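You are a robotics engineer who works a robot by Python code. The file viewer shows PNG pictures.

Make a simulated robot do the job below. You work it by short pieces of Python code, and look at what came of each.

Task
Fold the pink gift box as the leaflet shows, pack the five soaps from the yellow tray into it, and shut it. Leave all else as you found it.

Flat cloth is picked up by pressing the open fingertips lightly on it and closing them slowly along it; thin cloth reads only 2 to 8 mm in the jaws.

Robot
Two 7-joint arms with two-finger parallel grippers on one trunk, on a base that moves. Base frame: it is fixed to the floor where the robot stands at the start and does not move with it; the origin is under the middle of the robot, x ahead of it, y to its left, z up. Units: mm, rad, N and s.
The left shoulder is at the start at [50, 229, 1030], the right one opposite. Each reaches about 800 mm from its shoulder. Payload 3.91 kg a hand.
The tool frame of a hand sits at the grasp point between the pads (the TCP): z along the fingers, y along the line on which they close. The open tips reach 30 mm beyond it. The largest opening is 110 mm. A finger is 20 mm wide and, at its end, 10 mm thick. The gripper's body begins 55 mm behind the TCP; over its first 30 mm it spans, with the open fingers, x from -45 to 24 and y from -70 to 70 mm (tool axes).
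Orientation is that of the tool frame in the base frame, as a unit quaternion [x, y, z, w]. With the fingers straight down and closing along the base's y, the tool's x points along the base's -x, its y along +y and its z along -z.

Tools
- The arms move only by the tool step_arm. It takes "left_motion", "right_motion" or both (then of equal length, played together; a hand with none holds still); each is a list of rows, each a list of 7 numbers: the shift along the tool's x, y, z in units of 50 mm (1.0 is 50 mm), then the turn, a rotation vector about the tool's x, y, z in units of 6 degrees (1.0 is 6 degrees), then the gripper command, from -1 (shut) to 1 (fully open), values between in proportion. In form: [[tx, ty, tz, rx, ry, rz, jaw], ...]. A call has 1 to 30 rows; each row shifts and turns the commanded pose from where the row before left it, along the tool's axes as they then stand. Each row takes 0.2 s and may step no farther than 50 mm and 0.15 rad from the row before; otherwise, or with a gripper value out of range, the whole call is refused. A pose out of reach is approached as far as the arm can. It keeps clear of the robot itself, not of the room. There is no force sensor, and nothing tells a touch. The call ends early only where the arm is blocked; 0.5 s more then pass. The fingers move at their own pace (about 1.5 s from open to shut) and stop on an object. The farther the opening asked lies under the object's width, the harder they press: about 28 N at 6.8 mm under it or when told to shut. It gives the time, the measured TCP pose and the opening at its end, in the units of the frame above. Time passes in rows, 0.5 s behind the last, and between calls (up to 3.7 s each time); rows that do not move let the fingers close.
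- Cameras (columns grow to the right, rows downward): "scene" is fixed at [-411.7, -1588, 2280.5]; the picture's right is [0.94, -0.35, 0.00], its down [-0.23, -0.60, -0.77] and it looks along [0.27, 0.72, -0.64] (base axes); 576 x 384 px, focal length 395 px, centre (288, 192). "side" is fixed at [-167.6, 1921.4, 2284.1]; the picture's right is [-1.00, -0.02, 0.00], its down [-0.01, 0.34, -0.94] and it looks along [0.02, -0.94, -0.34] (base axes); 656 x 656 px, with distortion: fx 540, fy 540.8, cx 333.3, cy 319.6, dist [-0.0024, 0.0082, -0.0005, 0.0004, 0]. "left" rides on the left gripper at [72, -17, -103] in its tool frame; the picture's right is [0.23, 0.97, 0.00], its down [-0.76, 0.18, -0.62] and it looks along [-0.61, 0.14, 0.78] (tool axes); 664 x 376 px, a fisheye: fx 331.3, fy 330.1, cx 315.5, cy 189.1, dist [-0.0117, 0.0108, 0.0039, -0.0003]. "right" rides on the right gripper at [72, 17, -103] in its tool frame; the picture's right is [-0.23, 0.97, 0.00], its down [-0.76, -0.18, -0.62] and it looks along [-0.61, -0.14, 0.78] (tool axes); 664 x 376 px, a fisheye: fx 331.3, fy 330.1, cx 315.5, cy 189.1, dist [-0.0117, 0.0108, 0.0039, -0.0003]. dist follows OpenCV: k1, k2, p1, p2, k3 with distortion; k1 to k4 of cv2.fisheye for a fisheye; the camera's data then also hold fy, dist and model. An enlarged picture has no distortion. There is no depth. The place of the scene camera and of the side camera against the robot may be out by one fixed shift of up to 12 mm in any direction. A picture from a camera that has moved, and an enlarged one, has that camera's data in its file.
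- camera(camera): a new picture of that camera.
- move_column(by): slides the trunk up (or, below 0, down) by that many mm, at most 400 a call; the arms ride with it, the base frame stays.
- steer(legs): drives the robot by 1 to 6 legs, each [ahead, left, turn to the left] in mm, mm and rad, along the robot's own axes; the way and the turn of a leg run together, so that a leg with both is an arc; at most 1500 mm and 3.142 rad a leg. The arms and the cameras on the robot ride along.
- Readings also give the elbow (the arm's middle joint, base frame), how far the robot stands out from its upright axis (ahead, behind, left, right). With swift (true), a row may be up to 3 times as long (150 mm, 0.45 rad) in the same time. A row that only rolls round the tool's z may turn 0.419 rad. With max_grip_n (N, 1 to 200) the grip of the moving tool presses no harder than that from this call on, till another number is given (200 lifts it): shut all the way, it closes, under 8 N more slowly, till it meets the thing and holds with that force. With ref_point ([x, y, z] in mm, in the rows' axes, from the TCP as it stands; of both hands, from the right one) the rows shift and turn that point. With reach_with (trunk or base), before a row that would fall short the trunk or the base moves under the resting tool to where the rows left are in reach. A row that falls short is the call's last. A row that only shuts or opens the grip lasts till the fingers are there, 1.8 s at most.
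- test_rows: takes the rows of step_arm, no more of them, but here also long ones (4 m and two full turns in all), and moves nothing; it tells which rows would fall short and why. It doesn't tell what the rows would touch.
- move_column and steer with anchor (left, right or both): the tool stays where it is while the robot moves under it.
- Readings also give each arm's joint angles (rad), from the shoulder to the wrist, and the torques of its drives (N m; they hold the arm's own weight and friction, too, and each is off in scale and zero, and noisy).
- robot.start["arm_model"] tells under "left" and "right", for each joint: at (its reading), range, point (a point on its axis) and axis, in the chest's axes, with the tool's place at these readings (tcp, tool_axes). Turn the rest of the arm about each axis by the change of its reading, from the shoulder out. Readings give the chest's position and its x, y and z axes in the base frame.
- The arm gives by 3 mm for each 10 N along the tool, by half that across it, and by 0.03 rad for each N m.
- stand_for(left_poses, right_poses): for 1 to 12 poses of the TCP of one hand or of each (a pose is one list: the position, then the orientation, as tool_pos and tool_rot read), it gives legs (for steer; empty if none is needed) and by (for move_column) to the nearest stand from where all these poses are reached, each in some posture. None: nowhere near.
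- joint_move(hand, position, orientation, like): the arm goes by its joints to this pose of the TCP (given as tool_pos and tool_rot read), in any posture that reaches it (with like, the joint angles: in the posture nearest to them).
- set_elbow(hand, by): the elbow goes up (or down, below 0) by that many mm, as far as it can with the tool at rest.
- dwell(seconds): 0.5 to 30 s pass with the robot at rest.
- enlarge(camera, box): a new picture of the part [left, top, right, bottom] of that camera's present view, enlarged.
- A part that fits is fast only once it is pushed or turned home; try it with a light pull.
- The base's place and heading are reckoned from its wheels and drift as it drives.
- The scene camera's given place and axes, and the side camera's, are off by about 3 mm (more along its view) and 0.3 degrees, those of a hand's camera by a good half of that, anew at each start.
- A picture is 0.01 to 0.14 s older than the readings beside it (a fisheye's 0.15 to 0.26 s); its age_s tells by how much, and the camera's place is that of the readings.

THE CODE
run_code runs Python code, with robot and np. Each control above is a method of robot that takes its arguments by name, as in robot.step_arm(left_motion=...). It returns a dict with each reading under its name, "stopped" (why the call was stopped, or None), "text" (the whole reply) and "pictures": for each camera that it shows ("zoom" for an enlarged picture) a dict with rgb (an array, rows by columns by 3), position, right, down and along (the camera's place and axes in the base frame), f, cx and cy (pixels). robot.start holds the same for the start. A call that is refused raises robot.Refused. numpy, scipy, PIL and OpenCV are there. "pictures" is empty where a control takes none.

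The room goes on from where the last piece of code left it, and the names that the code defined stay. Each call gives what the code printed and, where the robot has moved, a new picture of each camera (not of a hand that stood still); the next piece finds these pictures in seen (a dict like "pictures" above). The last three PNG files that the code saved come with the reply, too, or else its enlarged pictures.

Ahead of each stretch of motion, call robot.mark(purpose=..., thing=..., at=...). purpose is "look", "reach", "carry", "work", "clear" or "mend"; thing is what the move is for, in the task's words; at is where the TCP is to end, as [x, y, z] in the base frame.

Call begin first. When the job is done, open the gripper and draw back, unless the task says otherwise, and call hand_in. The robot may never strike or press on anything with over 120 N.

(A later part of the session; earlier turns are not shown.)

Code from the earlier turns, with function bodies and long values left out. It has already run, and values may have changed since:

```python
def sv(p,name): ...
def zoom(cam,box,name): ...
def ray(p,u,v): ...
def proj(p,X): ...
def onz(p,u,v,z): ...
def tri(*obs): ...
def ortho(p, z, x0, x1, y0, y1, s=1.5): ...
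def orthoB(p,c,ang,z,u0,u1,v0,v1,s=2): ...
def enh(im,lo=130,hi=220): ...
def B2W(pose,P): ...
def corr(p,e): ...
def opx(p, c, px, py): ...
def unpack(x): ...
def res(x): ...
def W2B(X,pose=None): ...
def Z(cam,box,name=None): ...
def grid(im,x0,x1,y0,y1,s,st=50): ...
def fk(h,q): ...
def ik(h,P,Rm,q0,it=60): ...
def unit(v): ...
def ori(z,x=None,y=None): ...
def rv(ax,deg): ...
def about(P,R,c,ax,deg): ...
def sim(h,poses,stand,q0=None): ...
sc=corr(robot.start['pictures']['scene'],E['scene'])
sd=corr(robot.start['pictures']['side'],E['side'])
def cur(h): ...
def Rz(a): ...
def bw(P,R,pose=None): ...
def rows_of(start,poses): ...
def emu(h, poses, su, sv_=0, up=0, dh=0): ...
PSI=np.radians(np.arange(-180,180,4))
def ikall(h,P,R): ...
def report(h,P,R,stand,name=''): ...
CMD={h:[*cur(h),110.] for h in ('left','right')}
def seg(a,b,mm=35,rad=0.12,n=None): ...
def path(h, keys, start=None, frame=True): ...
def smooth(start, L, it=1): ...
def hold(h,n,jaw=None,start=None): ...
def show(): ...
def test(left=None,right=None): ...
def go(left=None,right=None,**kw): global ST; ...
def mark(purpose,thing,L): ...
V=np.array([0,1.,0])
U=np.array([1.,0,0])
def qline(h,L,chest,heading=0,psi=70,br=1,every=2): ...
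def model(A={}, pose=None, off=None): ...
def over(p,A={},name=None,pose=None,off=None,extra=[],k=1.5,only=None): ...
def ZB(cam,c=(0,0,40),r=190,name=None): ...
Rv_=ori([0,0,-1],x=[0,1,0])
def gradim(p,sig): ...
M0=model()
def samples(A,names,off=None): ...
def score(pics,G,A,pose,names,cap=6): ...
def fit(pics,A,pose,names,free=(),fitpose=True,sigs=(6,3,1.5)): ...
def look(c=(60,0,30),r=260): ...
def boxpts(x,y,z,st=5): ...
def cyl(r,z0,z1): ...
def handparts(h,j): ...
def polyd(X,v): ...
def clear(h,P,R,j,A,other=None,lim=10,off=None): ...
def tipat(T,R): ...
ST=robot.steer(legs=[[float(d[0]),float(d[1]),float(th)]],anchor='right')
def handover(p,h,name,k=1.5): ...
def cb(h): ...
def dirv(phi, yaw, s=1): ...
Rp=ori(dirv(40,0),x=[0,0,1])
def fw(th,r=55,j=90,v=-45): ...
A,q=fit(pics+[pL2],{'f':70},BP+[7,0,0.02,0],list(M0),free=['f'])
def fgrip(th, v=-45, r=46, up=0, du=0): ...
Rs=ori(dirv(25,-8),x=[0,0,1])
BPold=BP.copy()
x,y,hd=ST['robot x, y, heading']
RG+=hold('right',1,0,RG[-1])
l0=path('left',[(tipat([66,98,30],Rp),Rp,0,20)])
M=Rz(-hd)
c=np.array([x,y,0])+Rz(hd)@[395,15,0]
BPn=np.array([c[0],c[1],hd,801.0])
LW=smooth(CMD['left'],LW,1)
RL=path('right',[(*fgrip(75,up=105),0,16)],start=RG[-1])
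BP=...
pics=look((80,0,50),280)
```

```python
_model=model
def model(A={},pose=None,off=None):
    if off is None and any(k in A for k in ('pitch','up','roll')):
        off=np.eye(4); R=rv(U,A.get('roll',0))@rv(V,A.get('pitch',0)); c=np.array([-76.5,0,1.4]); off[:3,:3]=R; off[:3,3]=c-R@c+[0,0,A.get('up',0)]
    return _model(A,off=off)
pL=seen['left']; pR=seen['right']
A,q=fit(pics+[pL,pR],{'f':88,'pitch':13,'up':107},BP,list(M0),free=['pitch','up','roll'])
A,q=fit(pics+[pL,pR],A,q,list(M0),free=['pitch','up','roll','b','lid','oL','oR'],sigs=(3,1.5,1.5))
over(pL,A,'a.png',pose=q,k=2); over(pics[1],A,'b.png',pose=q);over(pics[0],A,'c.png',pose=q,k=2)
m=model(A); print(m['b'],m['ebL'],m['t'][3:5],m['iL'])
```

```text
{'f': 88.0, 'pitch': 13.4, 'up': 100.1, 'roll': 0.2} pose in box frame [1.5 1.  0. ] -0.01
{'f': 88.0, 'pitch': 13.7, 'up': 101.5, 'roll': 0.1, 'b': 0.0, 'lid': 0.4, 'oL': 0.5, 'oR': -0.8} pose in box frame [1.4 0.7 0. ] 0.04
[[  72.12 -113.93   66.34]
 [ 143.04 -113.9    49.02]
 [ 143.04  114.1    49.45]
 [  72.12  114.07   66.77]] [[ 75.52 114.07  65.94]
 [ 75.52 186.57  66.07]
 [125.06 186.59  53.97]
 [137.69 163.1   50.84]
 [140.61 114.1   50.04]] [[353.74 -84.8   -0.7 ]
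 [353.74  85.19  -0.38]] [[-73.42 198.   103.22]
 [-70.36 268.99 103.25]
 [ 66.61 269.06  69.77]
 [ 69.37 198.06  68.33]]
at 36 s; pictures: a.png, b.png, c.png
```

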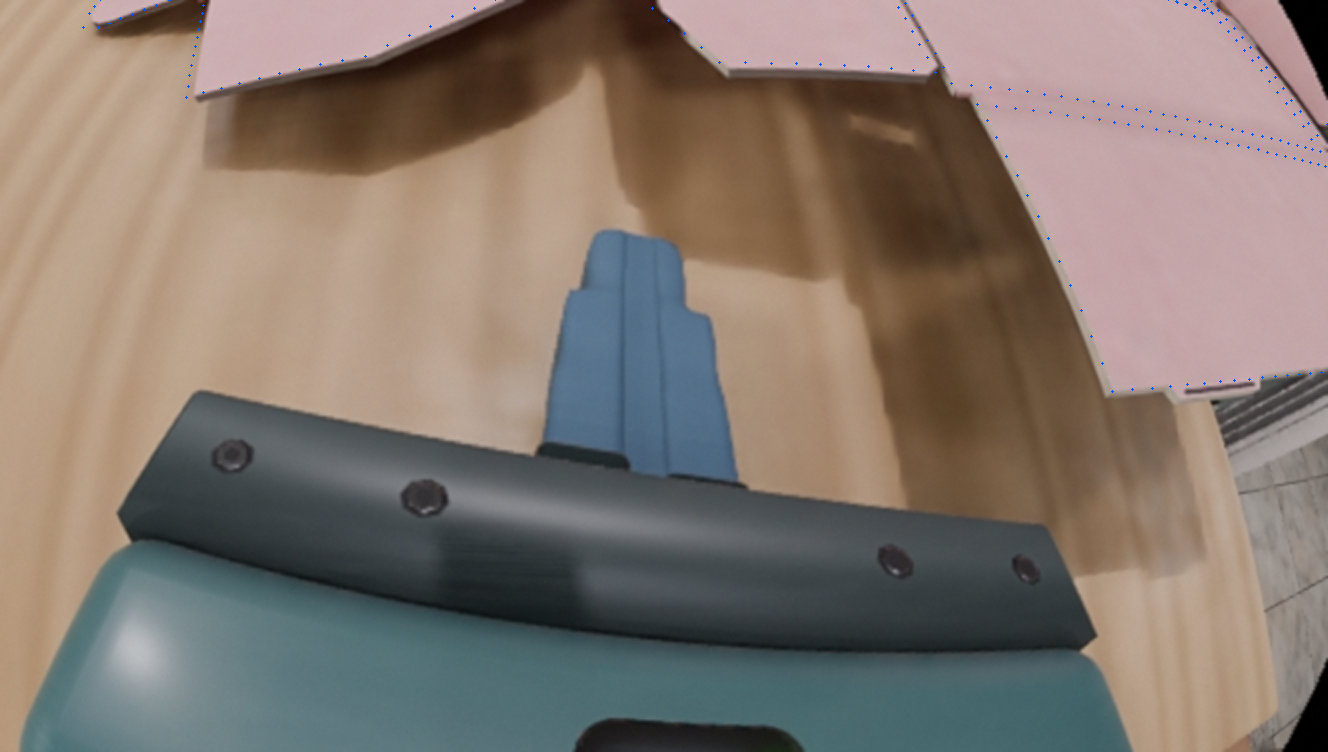

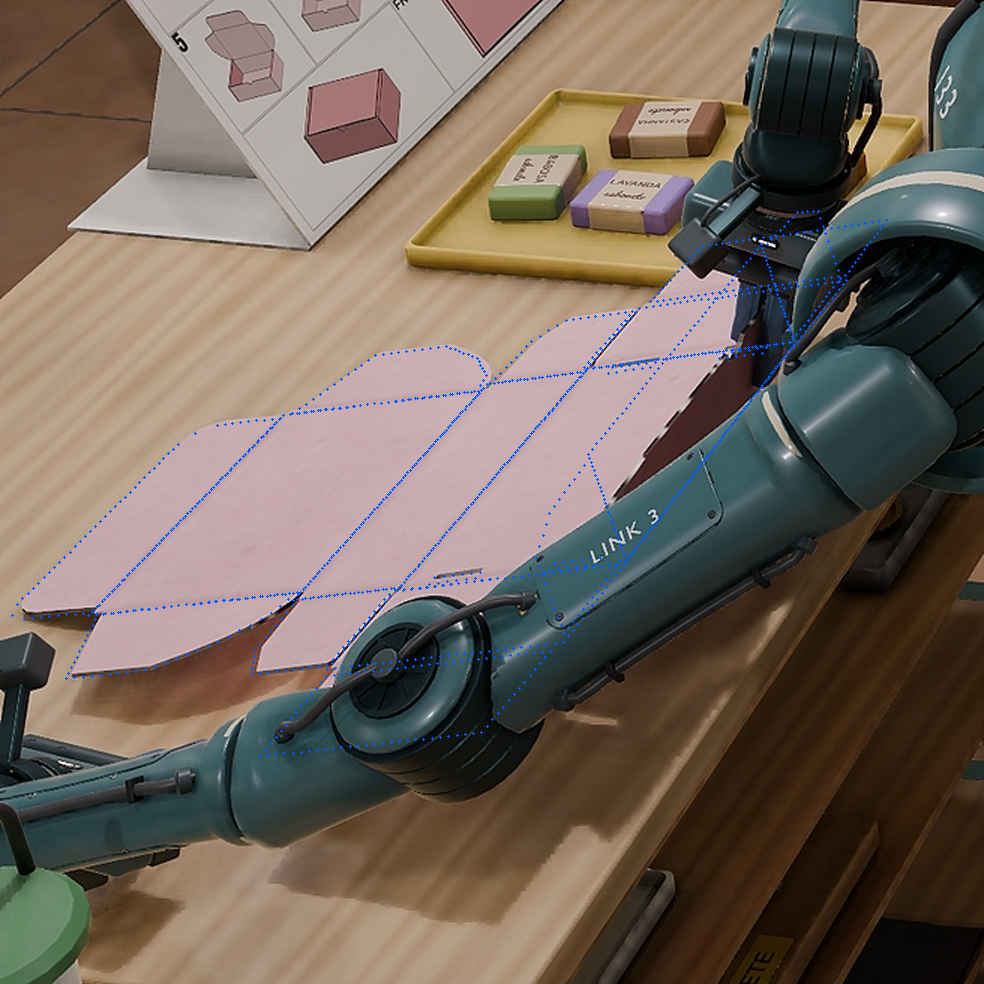

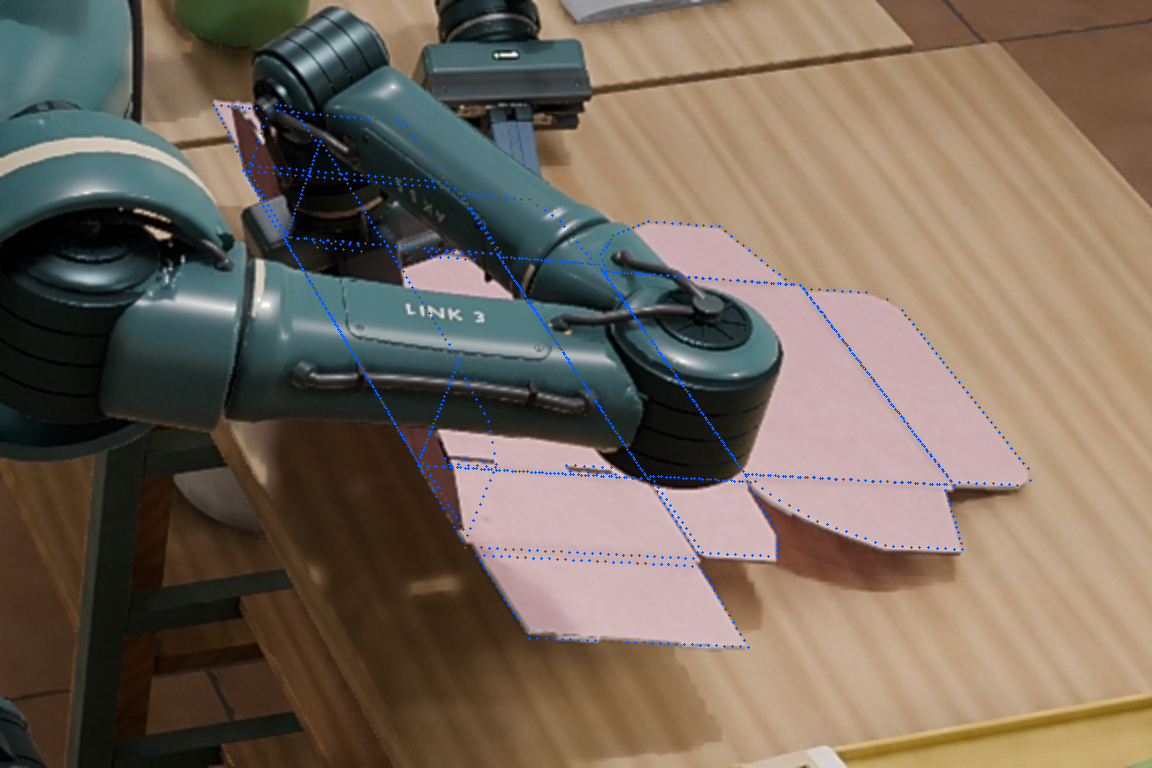

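```python
BP=q.copy(); Alift=dict(A)
TIPC=np.array([[x,y,z] for x in (-10,10) for y in (-10,10) for z in (30,22)])
def bpush(th,R,r=52,vt=108):
    t=np.radians(th); rh=np.array([np.cos(t),0,np.sin(t)]); n=np.array([np.sin(t),0,-np.cos(t)])
    d=((TIPC-[0,0,30])@R.T@n).min()
    T=np.array([76.5,vt,1.4])+rh*r+n*(1.4-d)
    return tipat(T,R),R,0
def Lori(phi,yaw,roll):
    R=ori(dirv(phi,yaw),x=[0,0,1]); return R@rv([0,0,1],roll)
print(Lori(25,-8,30)[:,0])
print('in',clear('left',tipat([131,108,13],Rs),Rs,0,Alift))
Rpress=rv(V,3)@Rv_; Ppress=np.array([-49,-25,34.]); 
for th,o in ((28,(25,-8,0)),(40,(25,-10,0)),(55,(26,-14,0)),(70,(28,-18,0)),(85,(30,-20,0)),(100,(33,-20,0))):
    k=bpush(th,Lori(*o)); print(th,k[0].round(),clear('left',*k,{'f':72,'b':th},other=(Ppress,Rpress,110),lim=14),'| R:',clear('right',Ppress,Rpress,110,{'f':72,'b':th},lim=14))
```

```text
[-0.55 -0.29  0.78]
in f+/table 4, f+/ebL -1, f-/table 4, f-/ebL -1, f-/dL 9, body/ebL -1, body/oL 7, body/dL 10
28 [134. 135.  24.] f+/table 2, f+/b -0, f+/ebL -1, f-/table 2, f-/b 3, f-/lid 11, f-/ebL -1, f-/dL 4, body/table 11, body/ebL 7, body/dL -0 | R: f+/table 1, f+/base -1, f-/table 7, f-/f 2
40 [132. 135.  35.] f+/table 13, f+/b -0, f+/lid 14, f+/ebL -1, f+/dL 10, f-/table 13, f-/b 5, f-/lid 13, f-/ebL 0, f-/dL 7, body/ebL 9, body/dL 4 | R: f+/table 1, f+/base -1, f-/table 7, f-/f 2
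55 [126. 134.  48.] f+/b -0, f+/lid 13, f+/ebL -1, f+/dL 8, f-/b 8, f-/lid 13, f-/ebL 6, f-/dL 8, body/ebL 13, body/dL 10, cam/dL 8 | R: f+/table 1, f+/base -1, f-/table 7, f-/f 2
70 [116. 133.  59.] f+/b 0, f+/lid 12, f+/ebL -1, f+/dL 8, f-/b 9, f-/lid 13, f-/ebL 10, f-/dL 12, body/dL 13, cam/dL -0 | R: f+/table 1, f+/base -1, f-/table 7, f-/f 2
85 [103. 132.  67.] f+/b 0, f+/lid 10, f+/ebL 2, f+/dL 6, f-/b 9, f-/ebL 12 | R: f+/table 1, f+/base -1, f-/table 7, f-/f 2
100 [ 87. 132.  71.] f+/b 0, f+/lid 8, f+/ebL 1, f+/dL 7, f-/b 9, f-/ebL 10, body/dL 14 | R: f+/table 1, f+/base -1, f-/table 7, f-/f 2
at 36 s; pictures: none, as the robot has not moved
```

```python
HP={h:handparts(h,0) for h in ('left','right')}
def mind(h,P,R,A,parts=('body','cam','wrist'),panels=None,j=0):
    m=model(A); H=HP[h] if j==0 else handparts(h,j); X=np.vstack([H[n] for n in parts])[::2]@R.T+P
    return min([X[:,2].min()]+[polyd(X,v).min() for k,v in m.items() if k[0]!='s' and (panels is None or k in panels)])
def reach(h,P,R):
    Pw,Rw=bw(P,R); M=Rz(-ST['robot x, y, heading'][2]); return np.linalg.norm(M@(Pw-190*Rw[:,2]-ST['chest position'])-[50,229*(1 if h=='left' else -1),0])
for o in ((25,-8,0),(25,-2,0),(25,-8,-20),(25,-2,-15),(25,-15,-20),(25,0,15),(22,-5,-10)):
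  for r,vt in ((48,108),):
    print(o,r,vt,[round(mind('left',*bpush(th,Lori(*o),r,vt)[:2],{'b':th},panels=('b','ebL','dL','lid','oL','iL'))) for th in (30,40,50,60,70,80,90,100)],round(reach('left',*bpush(40,Lori(*o),r,vt)[:2])))
```

```text
(25, -8, 0) 48 108 [-1, 8, 14, 10, 4, 5, 18, 19] 558
(25, -2, 0) 48 108 [8, 12, 12, 13, 7, 6, 16, 17] 540
(25, -8, -20) 48 108 [8, 12, 7, 4, 11, 18, 16, 11] 558
(25, -2, -15) 48 108 [8, 11, 12, 10, 7, 15, 17, 13] 540
(25, -15, -20) 48 108 [8, 12, 0, 0, 15, 18, 16, 13] 578
(25, 0, 15) 48 108 [10, 5, 8, 13, 14, 5, 6, 16] 534
(22, -5, -10) 48 108 [4, 13, 13, 11, 13, 14, 15, 17] 555
at 36 s; pictures: none, as the robot has not moved
```

```python
Rb=Lori(24,-6,-8)
LI=path('left',[(tipat([134,117,13],Rb),Rb,0,22)])
RD=path('right',[(*fgrip(75,up=2.5),0,16)])
if test(left=LI,right=RD):
    mark('reach','pink gift box, back wall',LI); go(left=LI)
    mark('work','pink gift box, set its front down',RD); go(right=RD)
pics=look((80,0,30),260); sv(pics[0],'a.png'); sv(pics[1],'b.png')
```

```text
test left 5 / 1 every row is in reach
test right 7 / 1 every row is in reach
left B [135.6 142.5  24.8] err [-1.3 -1.7 -0.4] [0.  0.1 0.1] jaw 0.0 q [ 0.84  0.55 -0.92  0.9   2.14 -1.38  1.56] elb [-134.  365.  176.]
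right B [-89.7 -46.8 152.9] err [ 0.1 -1.2  2.1] [ 0.1 -0.1  0.5] jaw 2.7 q [ 1.48  0.36 -1.54  2.31 -1.89  1.71  0.34] elb [ -49. -334.  325.]
t 37.5 base [294.1, 7.5, -0.138] chest [295.1, 10.1, 1150.0]
left B [135.9 142.2  24.3] err [-1.  -2.1 -0.9] [-0.  -0.   0.2] jaw 0.0 q [ 0.84  0.54 -0.92  0.9   2.14 -1.38  1.56] elb [-134.  365.  176.]
right B [-86.8 -44.6  49.5] err [1.6 0.4 1.2] [ 0.1 -0.1 -0. ] jaw 2.7 q [ 1.3   0.37 -1.78  2.21 -2.21  1.57  0.33] elb [ -60. -335.  264.]
t 39.4 base [294.1, 7.5, -0.138] chest [295.1, 10.1, 1150.1]
at 39 s; pictures: scene, right, left, side, a.png, b.png
```

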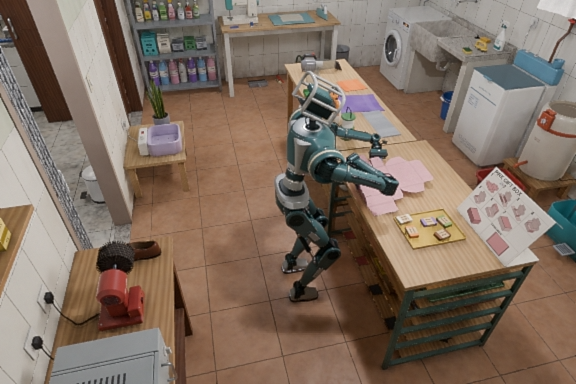

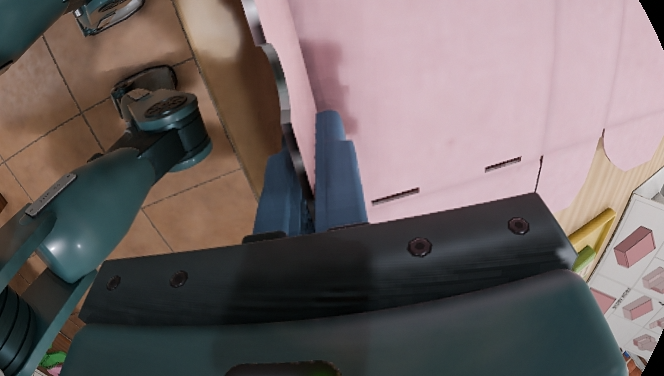

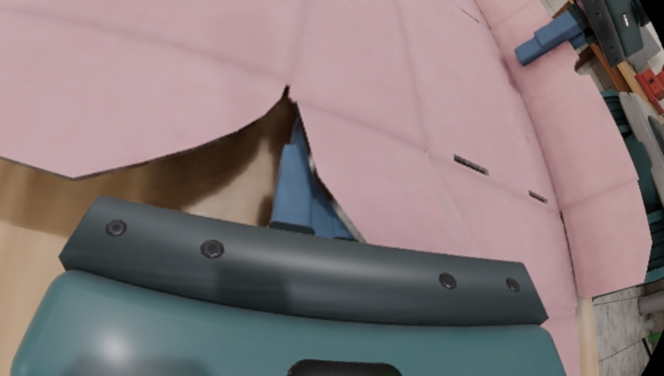

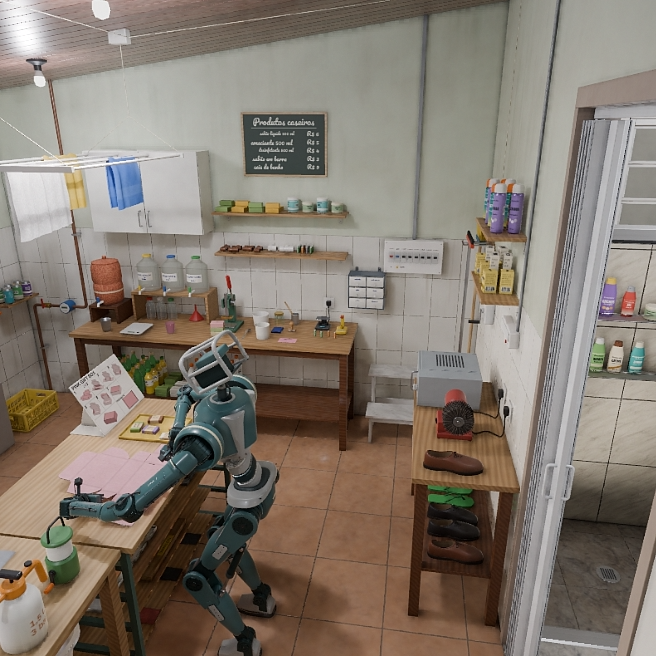

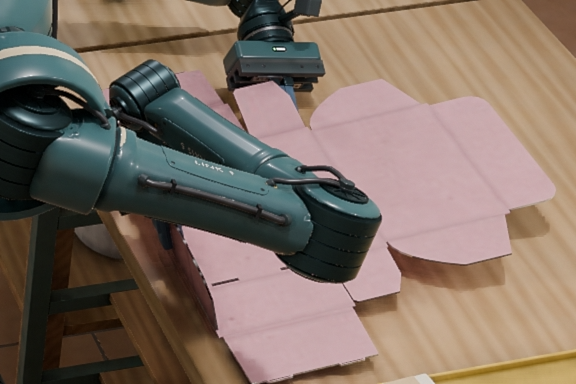

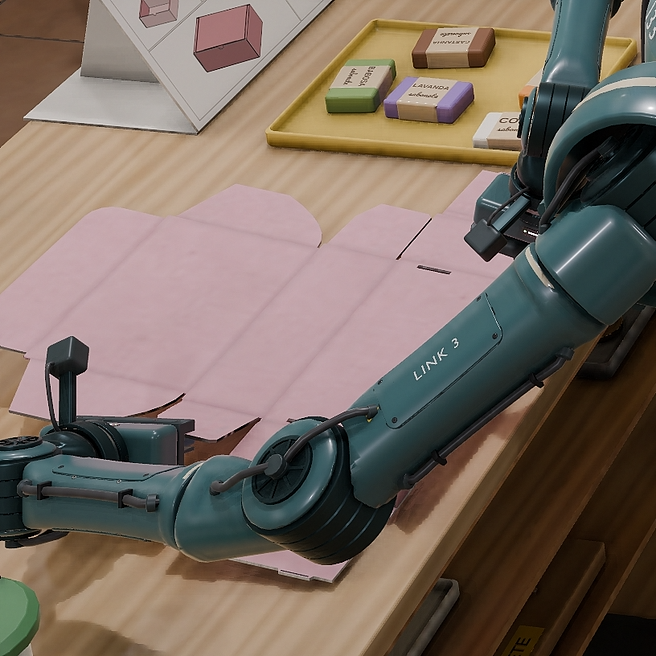

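```python
pL=seen['left']; pR=seen['right']
A,q=fit(pics+[pL,pR],{'f':82,'pitch':-8,'up':0,'ebL':12,'b':-3,'lid':-3},BP,list(M0),free=['pitch','b','lid','ebL'])
A,q=fit(pics+[pL,pR],A,q,list(M0),free=['pitch','up','roll','b','lid','ebL','f'],sigs=(3,1.5,1.5))
over(pL,A,'a.png',pose=q,k=2); over(pics[1],A,'b.png',pose=q);over(pics[0],A,'c.png',pose=q,k=2)
m=model(A); print(m['b'],m['ebL'],m['t'][3:5],m['iL'])
```

```text
{'f': 82.0, 'pitch': -8.0, 'up': 0.0, 'ebL': 23.2, 'b': -1.5, 'lid': 1.1} pose in box frame [ 1.5 -0.8  0. ] -0.48
{'f': 83.4, 'pitch': -7.5, 'up': 1.7, 'ebL': 22.5, 'b': -1.7, 'lid': 1.9, 'roll': 0.2} pose in box frame [ 1.3 -0.7  0. ] -0.49
[[  75.18 -114.07   22.73]
 [ 147.8  -114.09   30.15]
 [ 147.8   113.91   30.92]
 [  75.18  113.93   23.51]] [[ 78.66 113.93  23.86]
 [ 75.85 180.83  51.65]
 [126.58 180.82  56.84]
 [140.43 159.12  49.15]
 [145.32 113.91  30.67]] [[362.33 -85.19  59.38]
 [362.33  84.81  59.95]] [[-73.52 198.     4.12]
 [-70.55 269.     4.75]
 [ 69.23 268.93  23.25]
 [ 72.21 197.93  23.4 ]]
at 39 s; pictures: a.png, b.png, c.png
```

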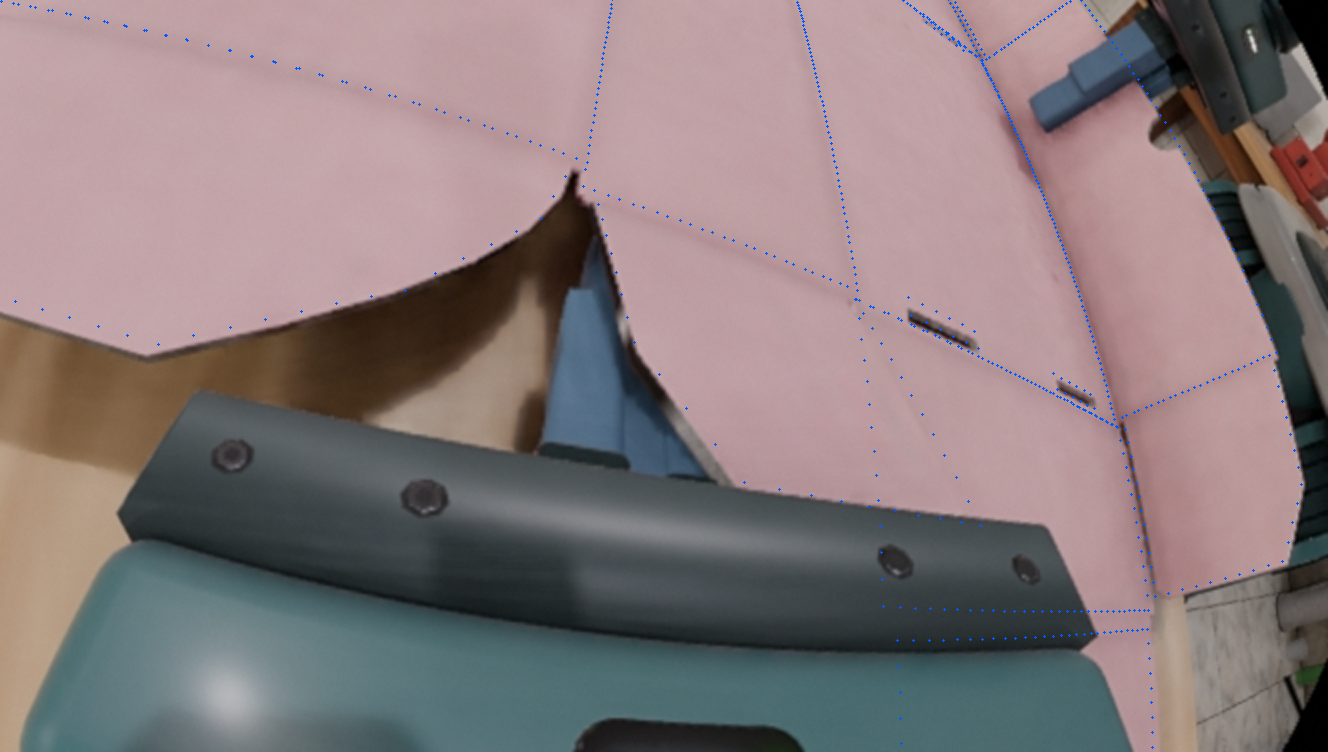

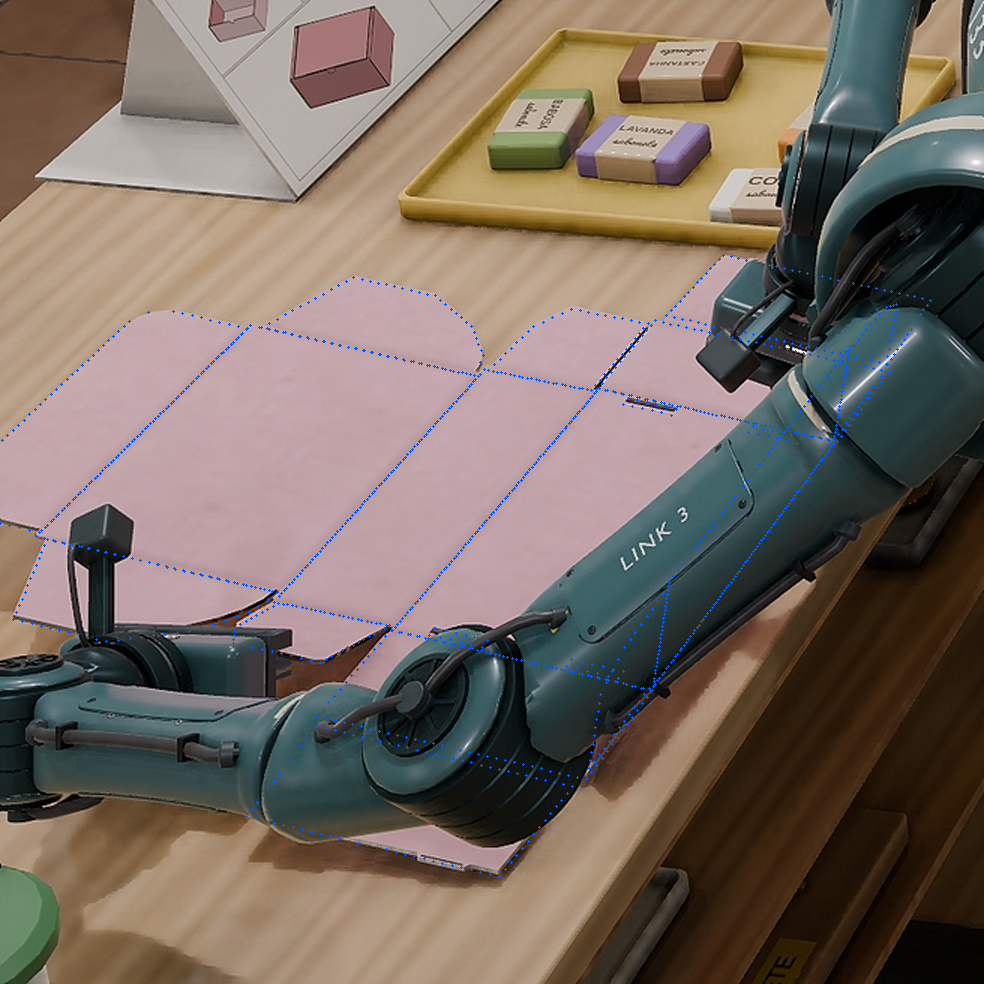

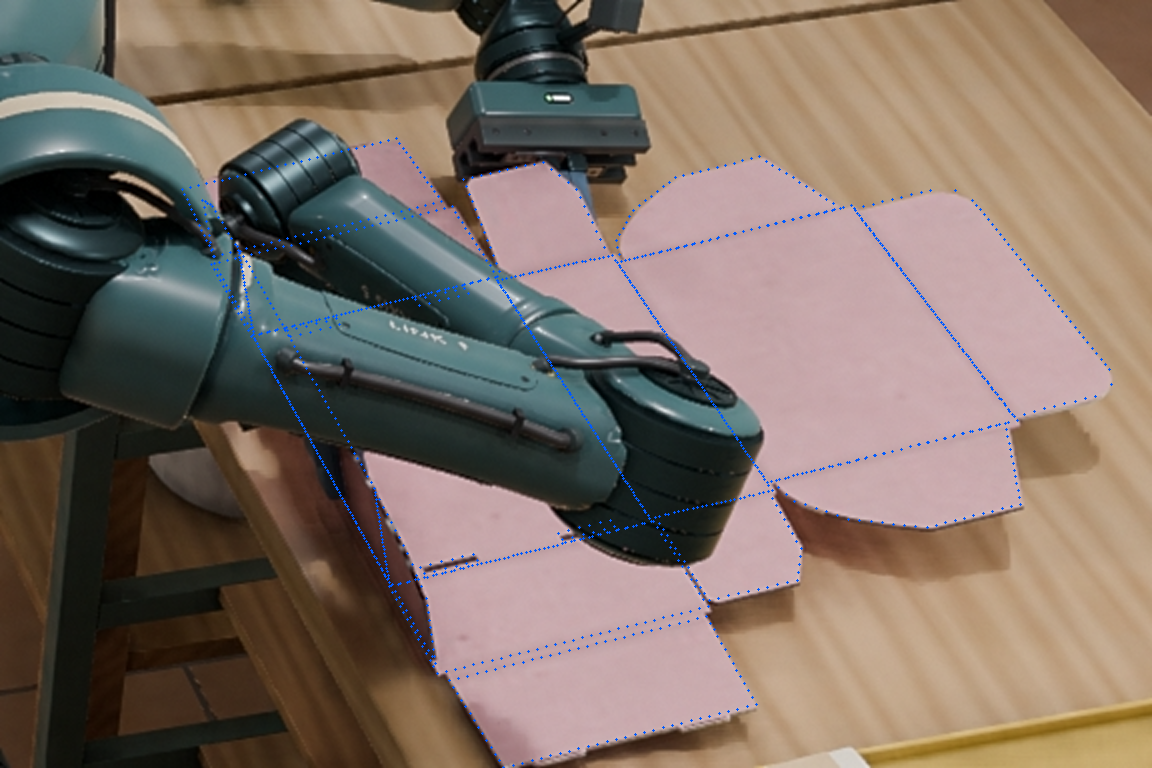

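```python
BP=q.copy()
LI=path('left',[(tipat([130,109,13.5],Rb),Rb,0,5)])
r0=path('right',[(*fgrip(75,up=4),45,2)])
RO=r0+path('right',[(np.array([-62,-20,58.]),Rpress,110,8),(np.array([-55,-15,50.]),Rpress,110,3)],start=r0[-1])
RO2=path('right',[(np.array([-55,-15,28.]),Rpress,110,5)],start=RO[-1])
print(len(RO))
if test(left=LI,right=RO+RO2):
    mark('reach','pink gift box, back wall',LI); go(left=LI)
    mark('work','pink gift box, pin the base',RO2); go(right=RO+RO2)
pics=look((80,0,50),260); pL=robot.camera(camera='left')['pictures']['left']; pR=robot.camera(camera='right')['pictures']['right']
A,q=fit(pics+[pL,pR],{'f':72,'ebL':22,'b':24,'lid':0},BP,list(M0),free=['b','ebL','f','pitch'])
over(pL,A,'a.png',pose=q,k=2); over(pics[1],A,'b.png',pose=q);over(pics[0],A,'c.png',pose=q,k=2)
```

```text
10
test left 3 / 1 every row is in reach
test right 15 / 1 every row is in reach
left B [134.3 135.2  23.9] err [ 1.4 -1.1 -1.8] [-0.  -0.1  0. ] jaw 0.0 q [ 0.84  0.53 -0.92  0.91  2.14 -1.37  1.57] elb [-138.  361.  175.]
right B [-87.5 -45.2  47.7] err [ 1.8 -0.1 -0.6] [ 0.  -0.1 -0.5] jaw 2.7 q [ 1.29  0.37 -1.78  2.21 -2.21  1.57  0.33] elb [ -59. -335.  264.]
t 40.4 base [294.1, 7.5, -0.138] chest [295.2, 10.1, 1150.0]
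left B [131.3 134.7  22.2] err [-1.5 -1.5 -3.5] [ 0.2 -0.2 -0. ] jaw 0.0 q [ 0.84  0.53 -0.92  0.91  2.13 -1.37  1.57] elb [-136.  360.  174.]
right B [-53.4 -14.3  36.1] err [1.6 0.7 8.1] [ 0.3 -2.1 -0.3] jaw 109.4 q [ 1.27  0.3  -1.66  1.87 -1.89  1.49  0.05] elb [ -57. -313.  255.]
t 43.7 base [294.1, 7.5, -0.138] chest [294.2, 9.4, 1149.4]
{'f': 70.4, 'ebL': 34.3, 'b': 18.5, 'lid': 0.0, 'pitch': -2.2} pose in box frame [ 0.3 -1.5  0. ] -0.49
at 44 s; pictures: scene, right, left, side, a.png, b.png, c.png
```

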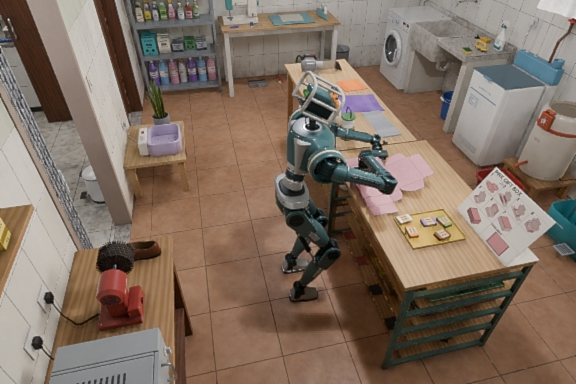

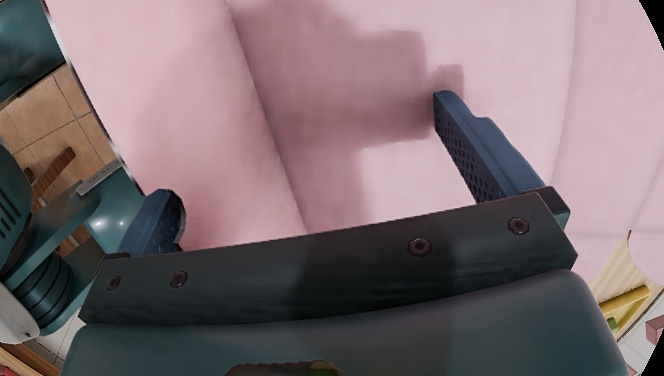

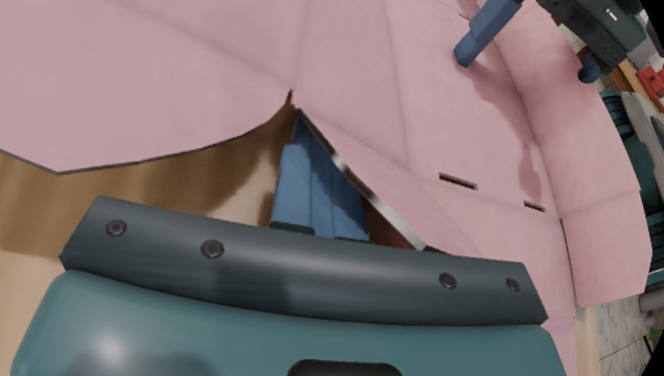

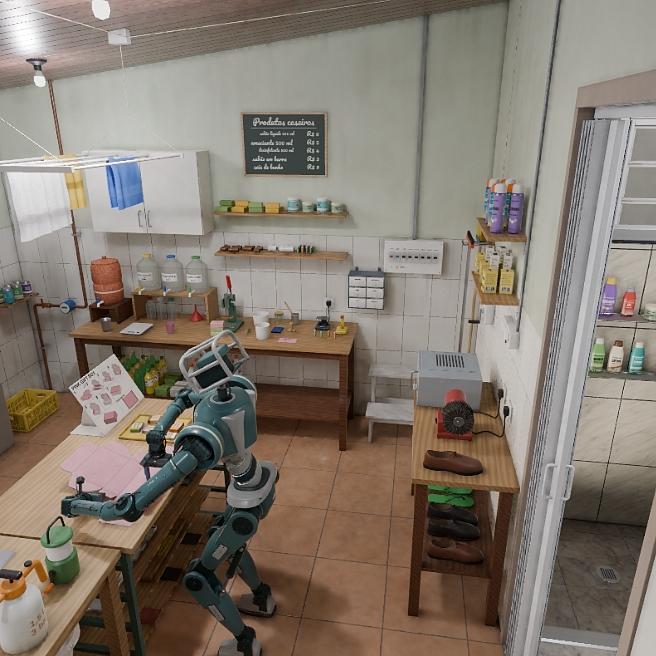

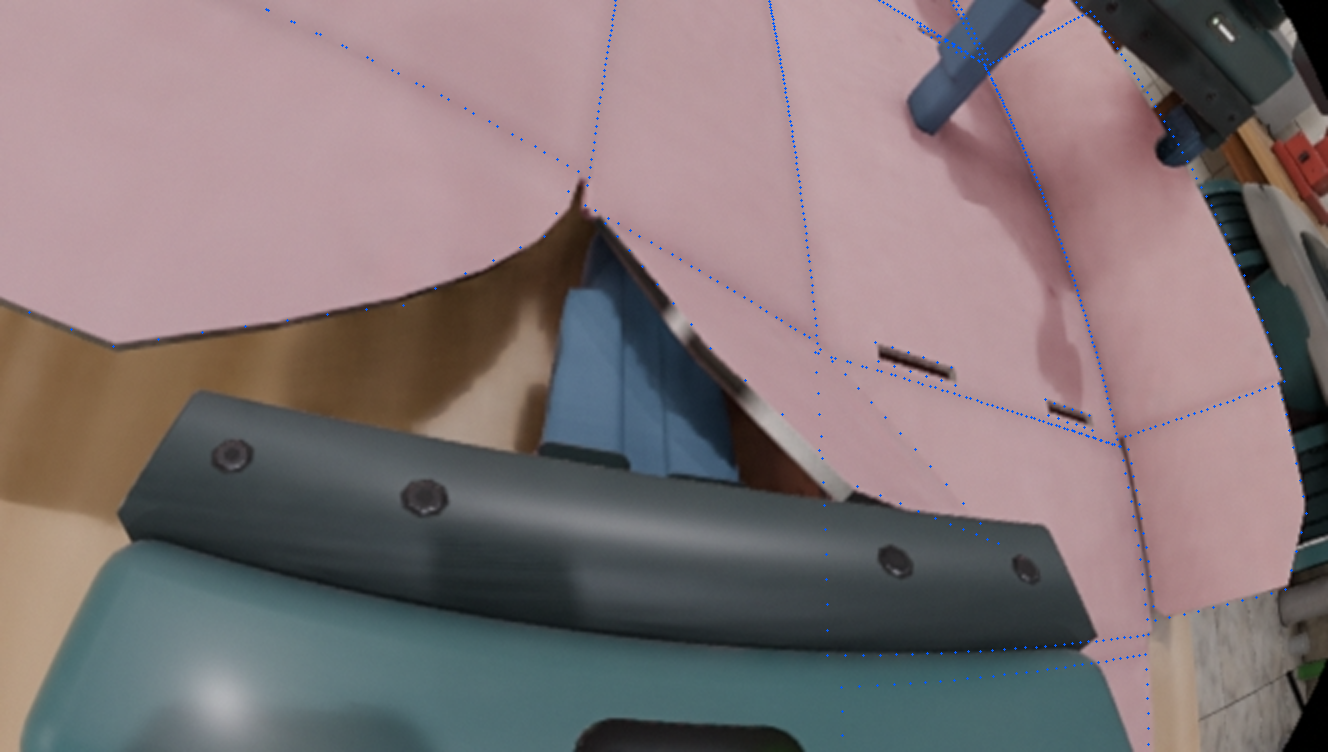

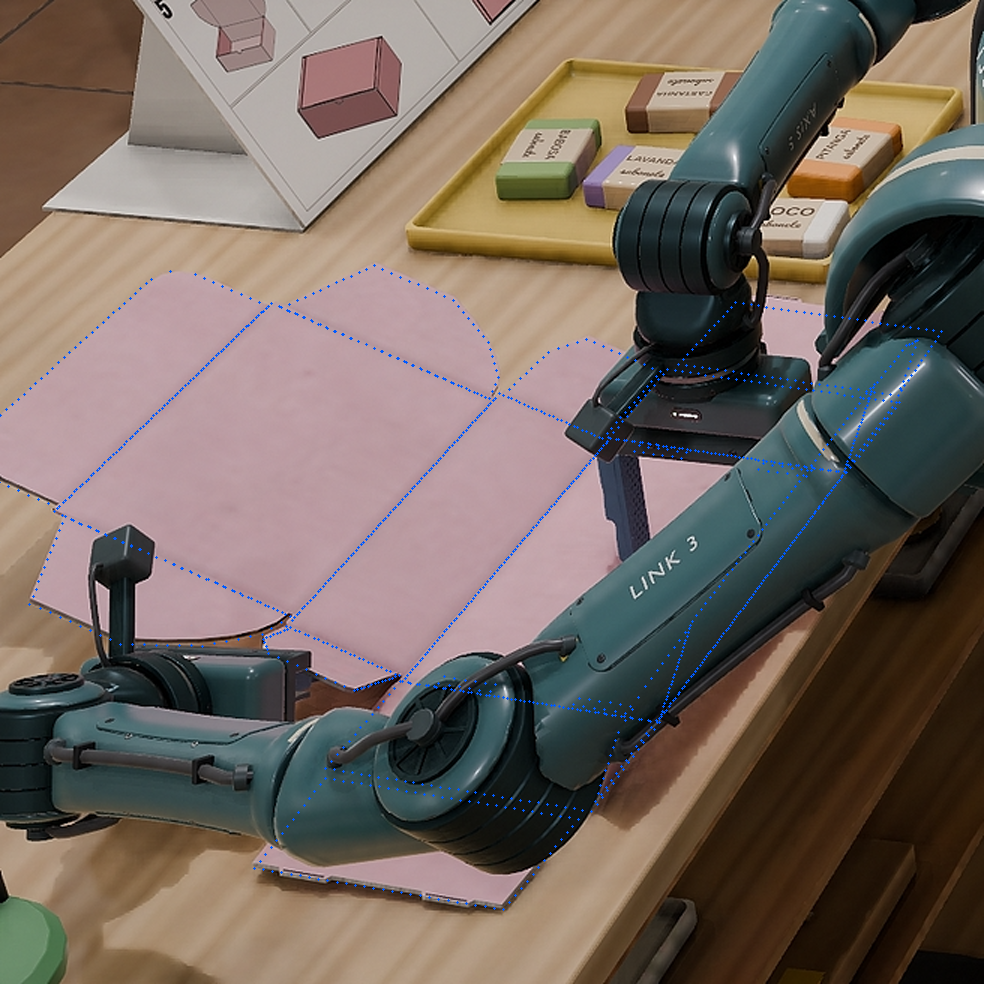

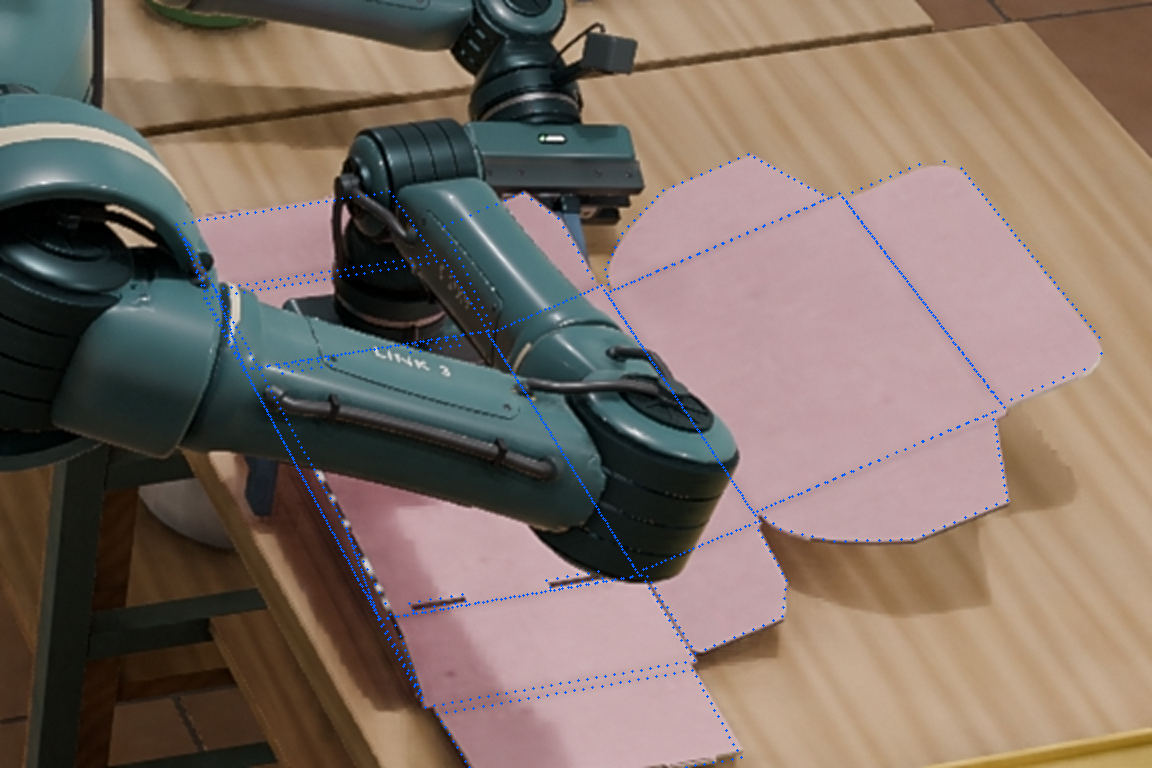

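```python
Pp=cb('right'); BP=q.copy(); BP[3]=801.0
Pr,Rr,_=cb('right')
RR=path('right',[(Pr+[0,0,-3],Rr,110,2)])
kb=[(*bpush(th,Lori(*o),r,vt),12) for th,o,r,vt in ((35,(24,-6,-8),53,108),(47,(24,-6,-8),54,108),(60,(24,-6,-8),55,107),(72,(25,-7,-8),55,106))]
LS=path('left',kb)
if test(left=LS):
    mark('work','pink gift box, back wall',LS); go(left=LS,right=RR)
def survey(A0,free,c=(60,0,80),r=260,names=None,hands=('left','right'),fitpose=True,out=('left','side','scene')):
    global pics,PD
    pics=look(c,r); PD={'scene':pics[0],'side':pics[1]}
    for h in ('left','right'): PD[h]=robot.camera(camera=h)['pictures'][h]
    A,q=fit(pics+[PD[h] for h in hands],A0,BP,list(M0) if names is None else names,free=free,fitpose=fitpose)
    for k,n in zip(out,'abc'): over(PD[k],A,n+'.png',pose=q,k=1.5 if k=='side' else 1.7)
    return A,q
A,q=survey({'f':72,'ebL':15,'b':68},['b','ebL','pitch','lid'])
```

```text
test left 7 / 1 every row is in reach
left B [110.1 131.5  63.9] err [ 0.6 -1.5  1.6] [-0.1 -0.1  0.4] jaw 0.0 q [ 0.84  0.65 -0.94  1.17  2.15 -1.31  1.71] elb [-154.  388.  187.]
right B [-51.4 -13.8  31.6] err [3.7 0.1 6.6] [ 0.  -2.4 -0.4] jaw 109.8 q [ 1.26  0.3  -1.67  1.87 -1.9   1.48  0.04] elb [ -53. -311.  253.]
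t 45.5 base [294.1, 7.5, -0.138] chest [294.3, 9.4, 1149.5]
{'f': 72.0, 'ebL': 16.9, 'b': 71.6, 'pitch': 0.5, 'lid': 4.6} pose in box frame [ 2.6 -1.7  0. ] -0.75
at 46 s; pictures: scene, right, left, side, a.png, b.png, c.png
```

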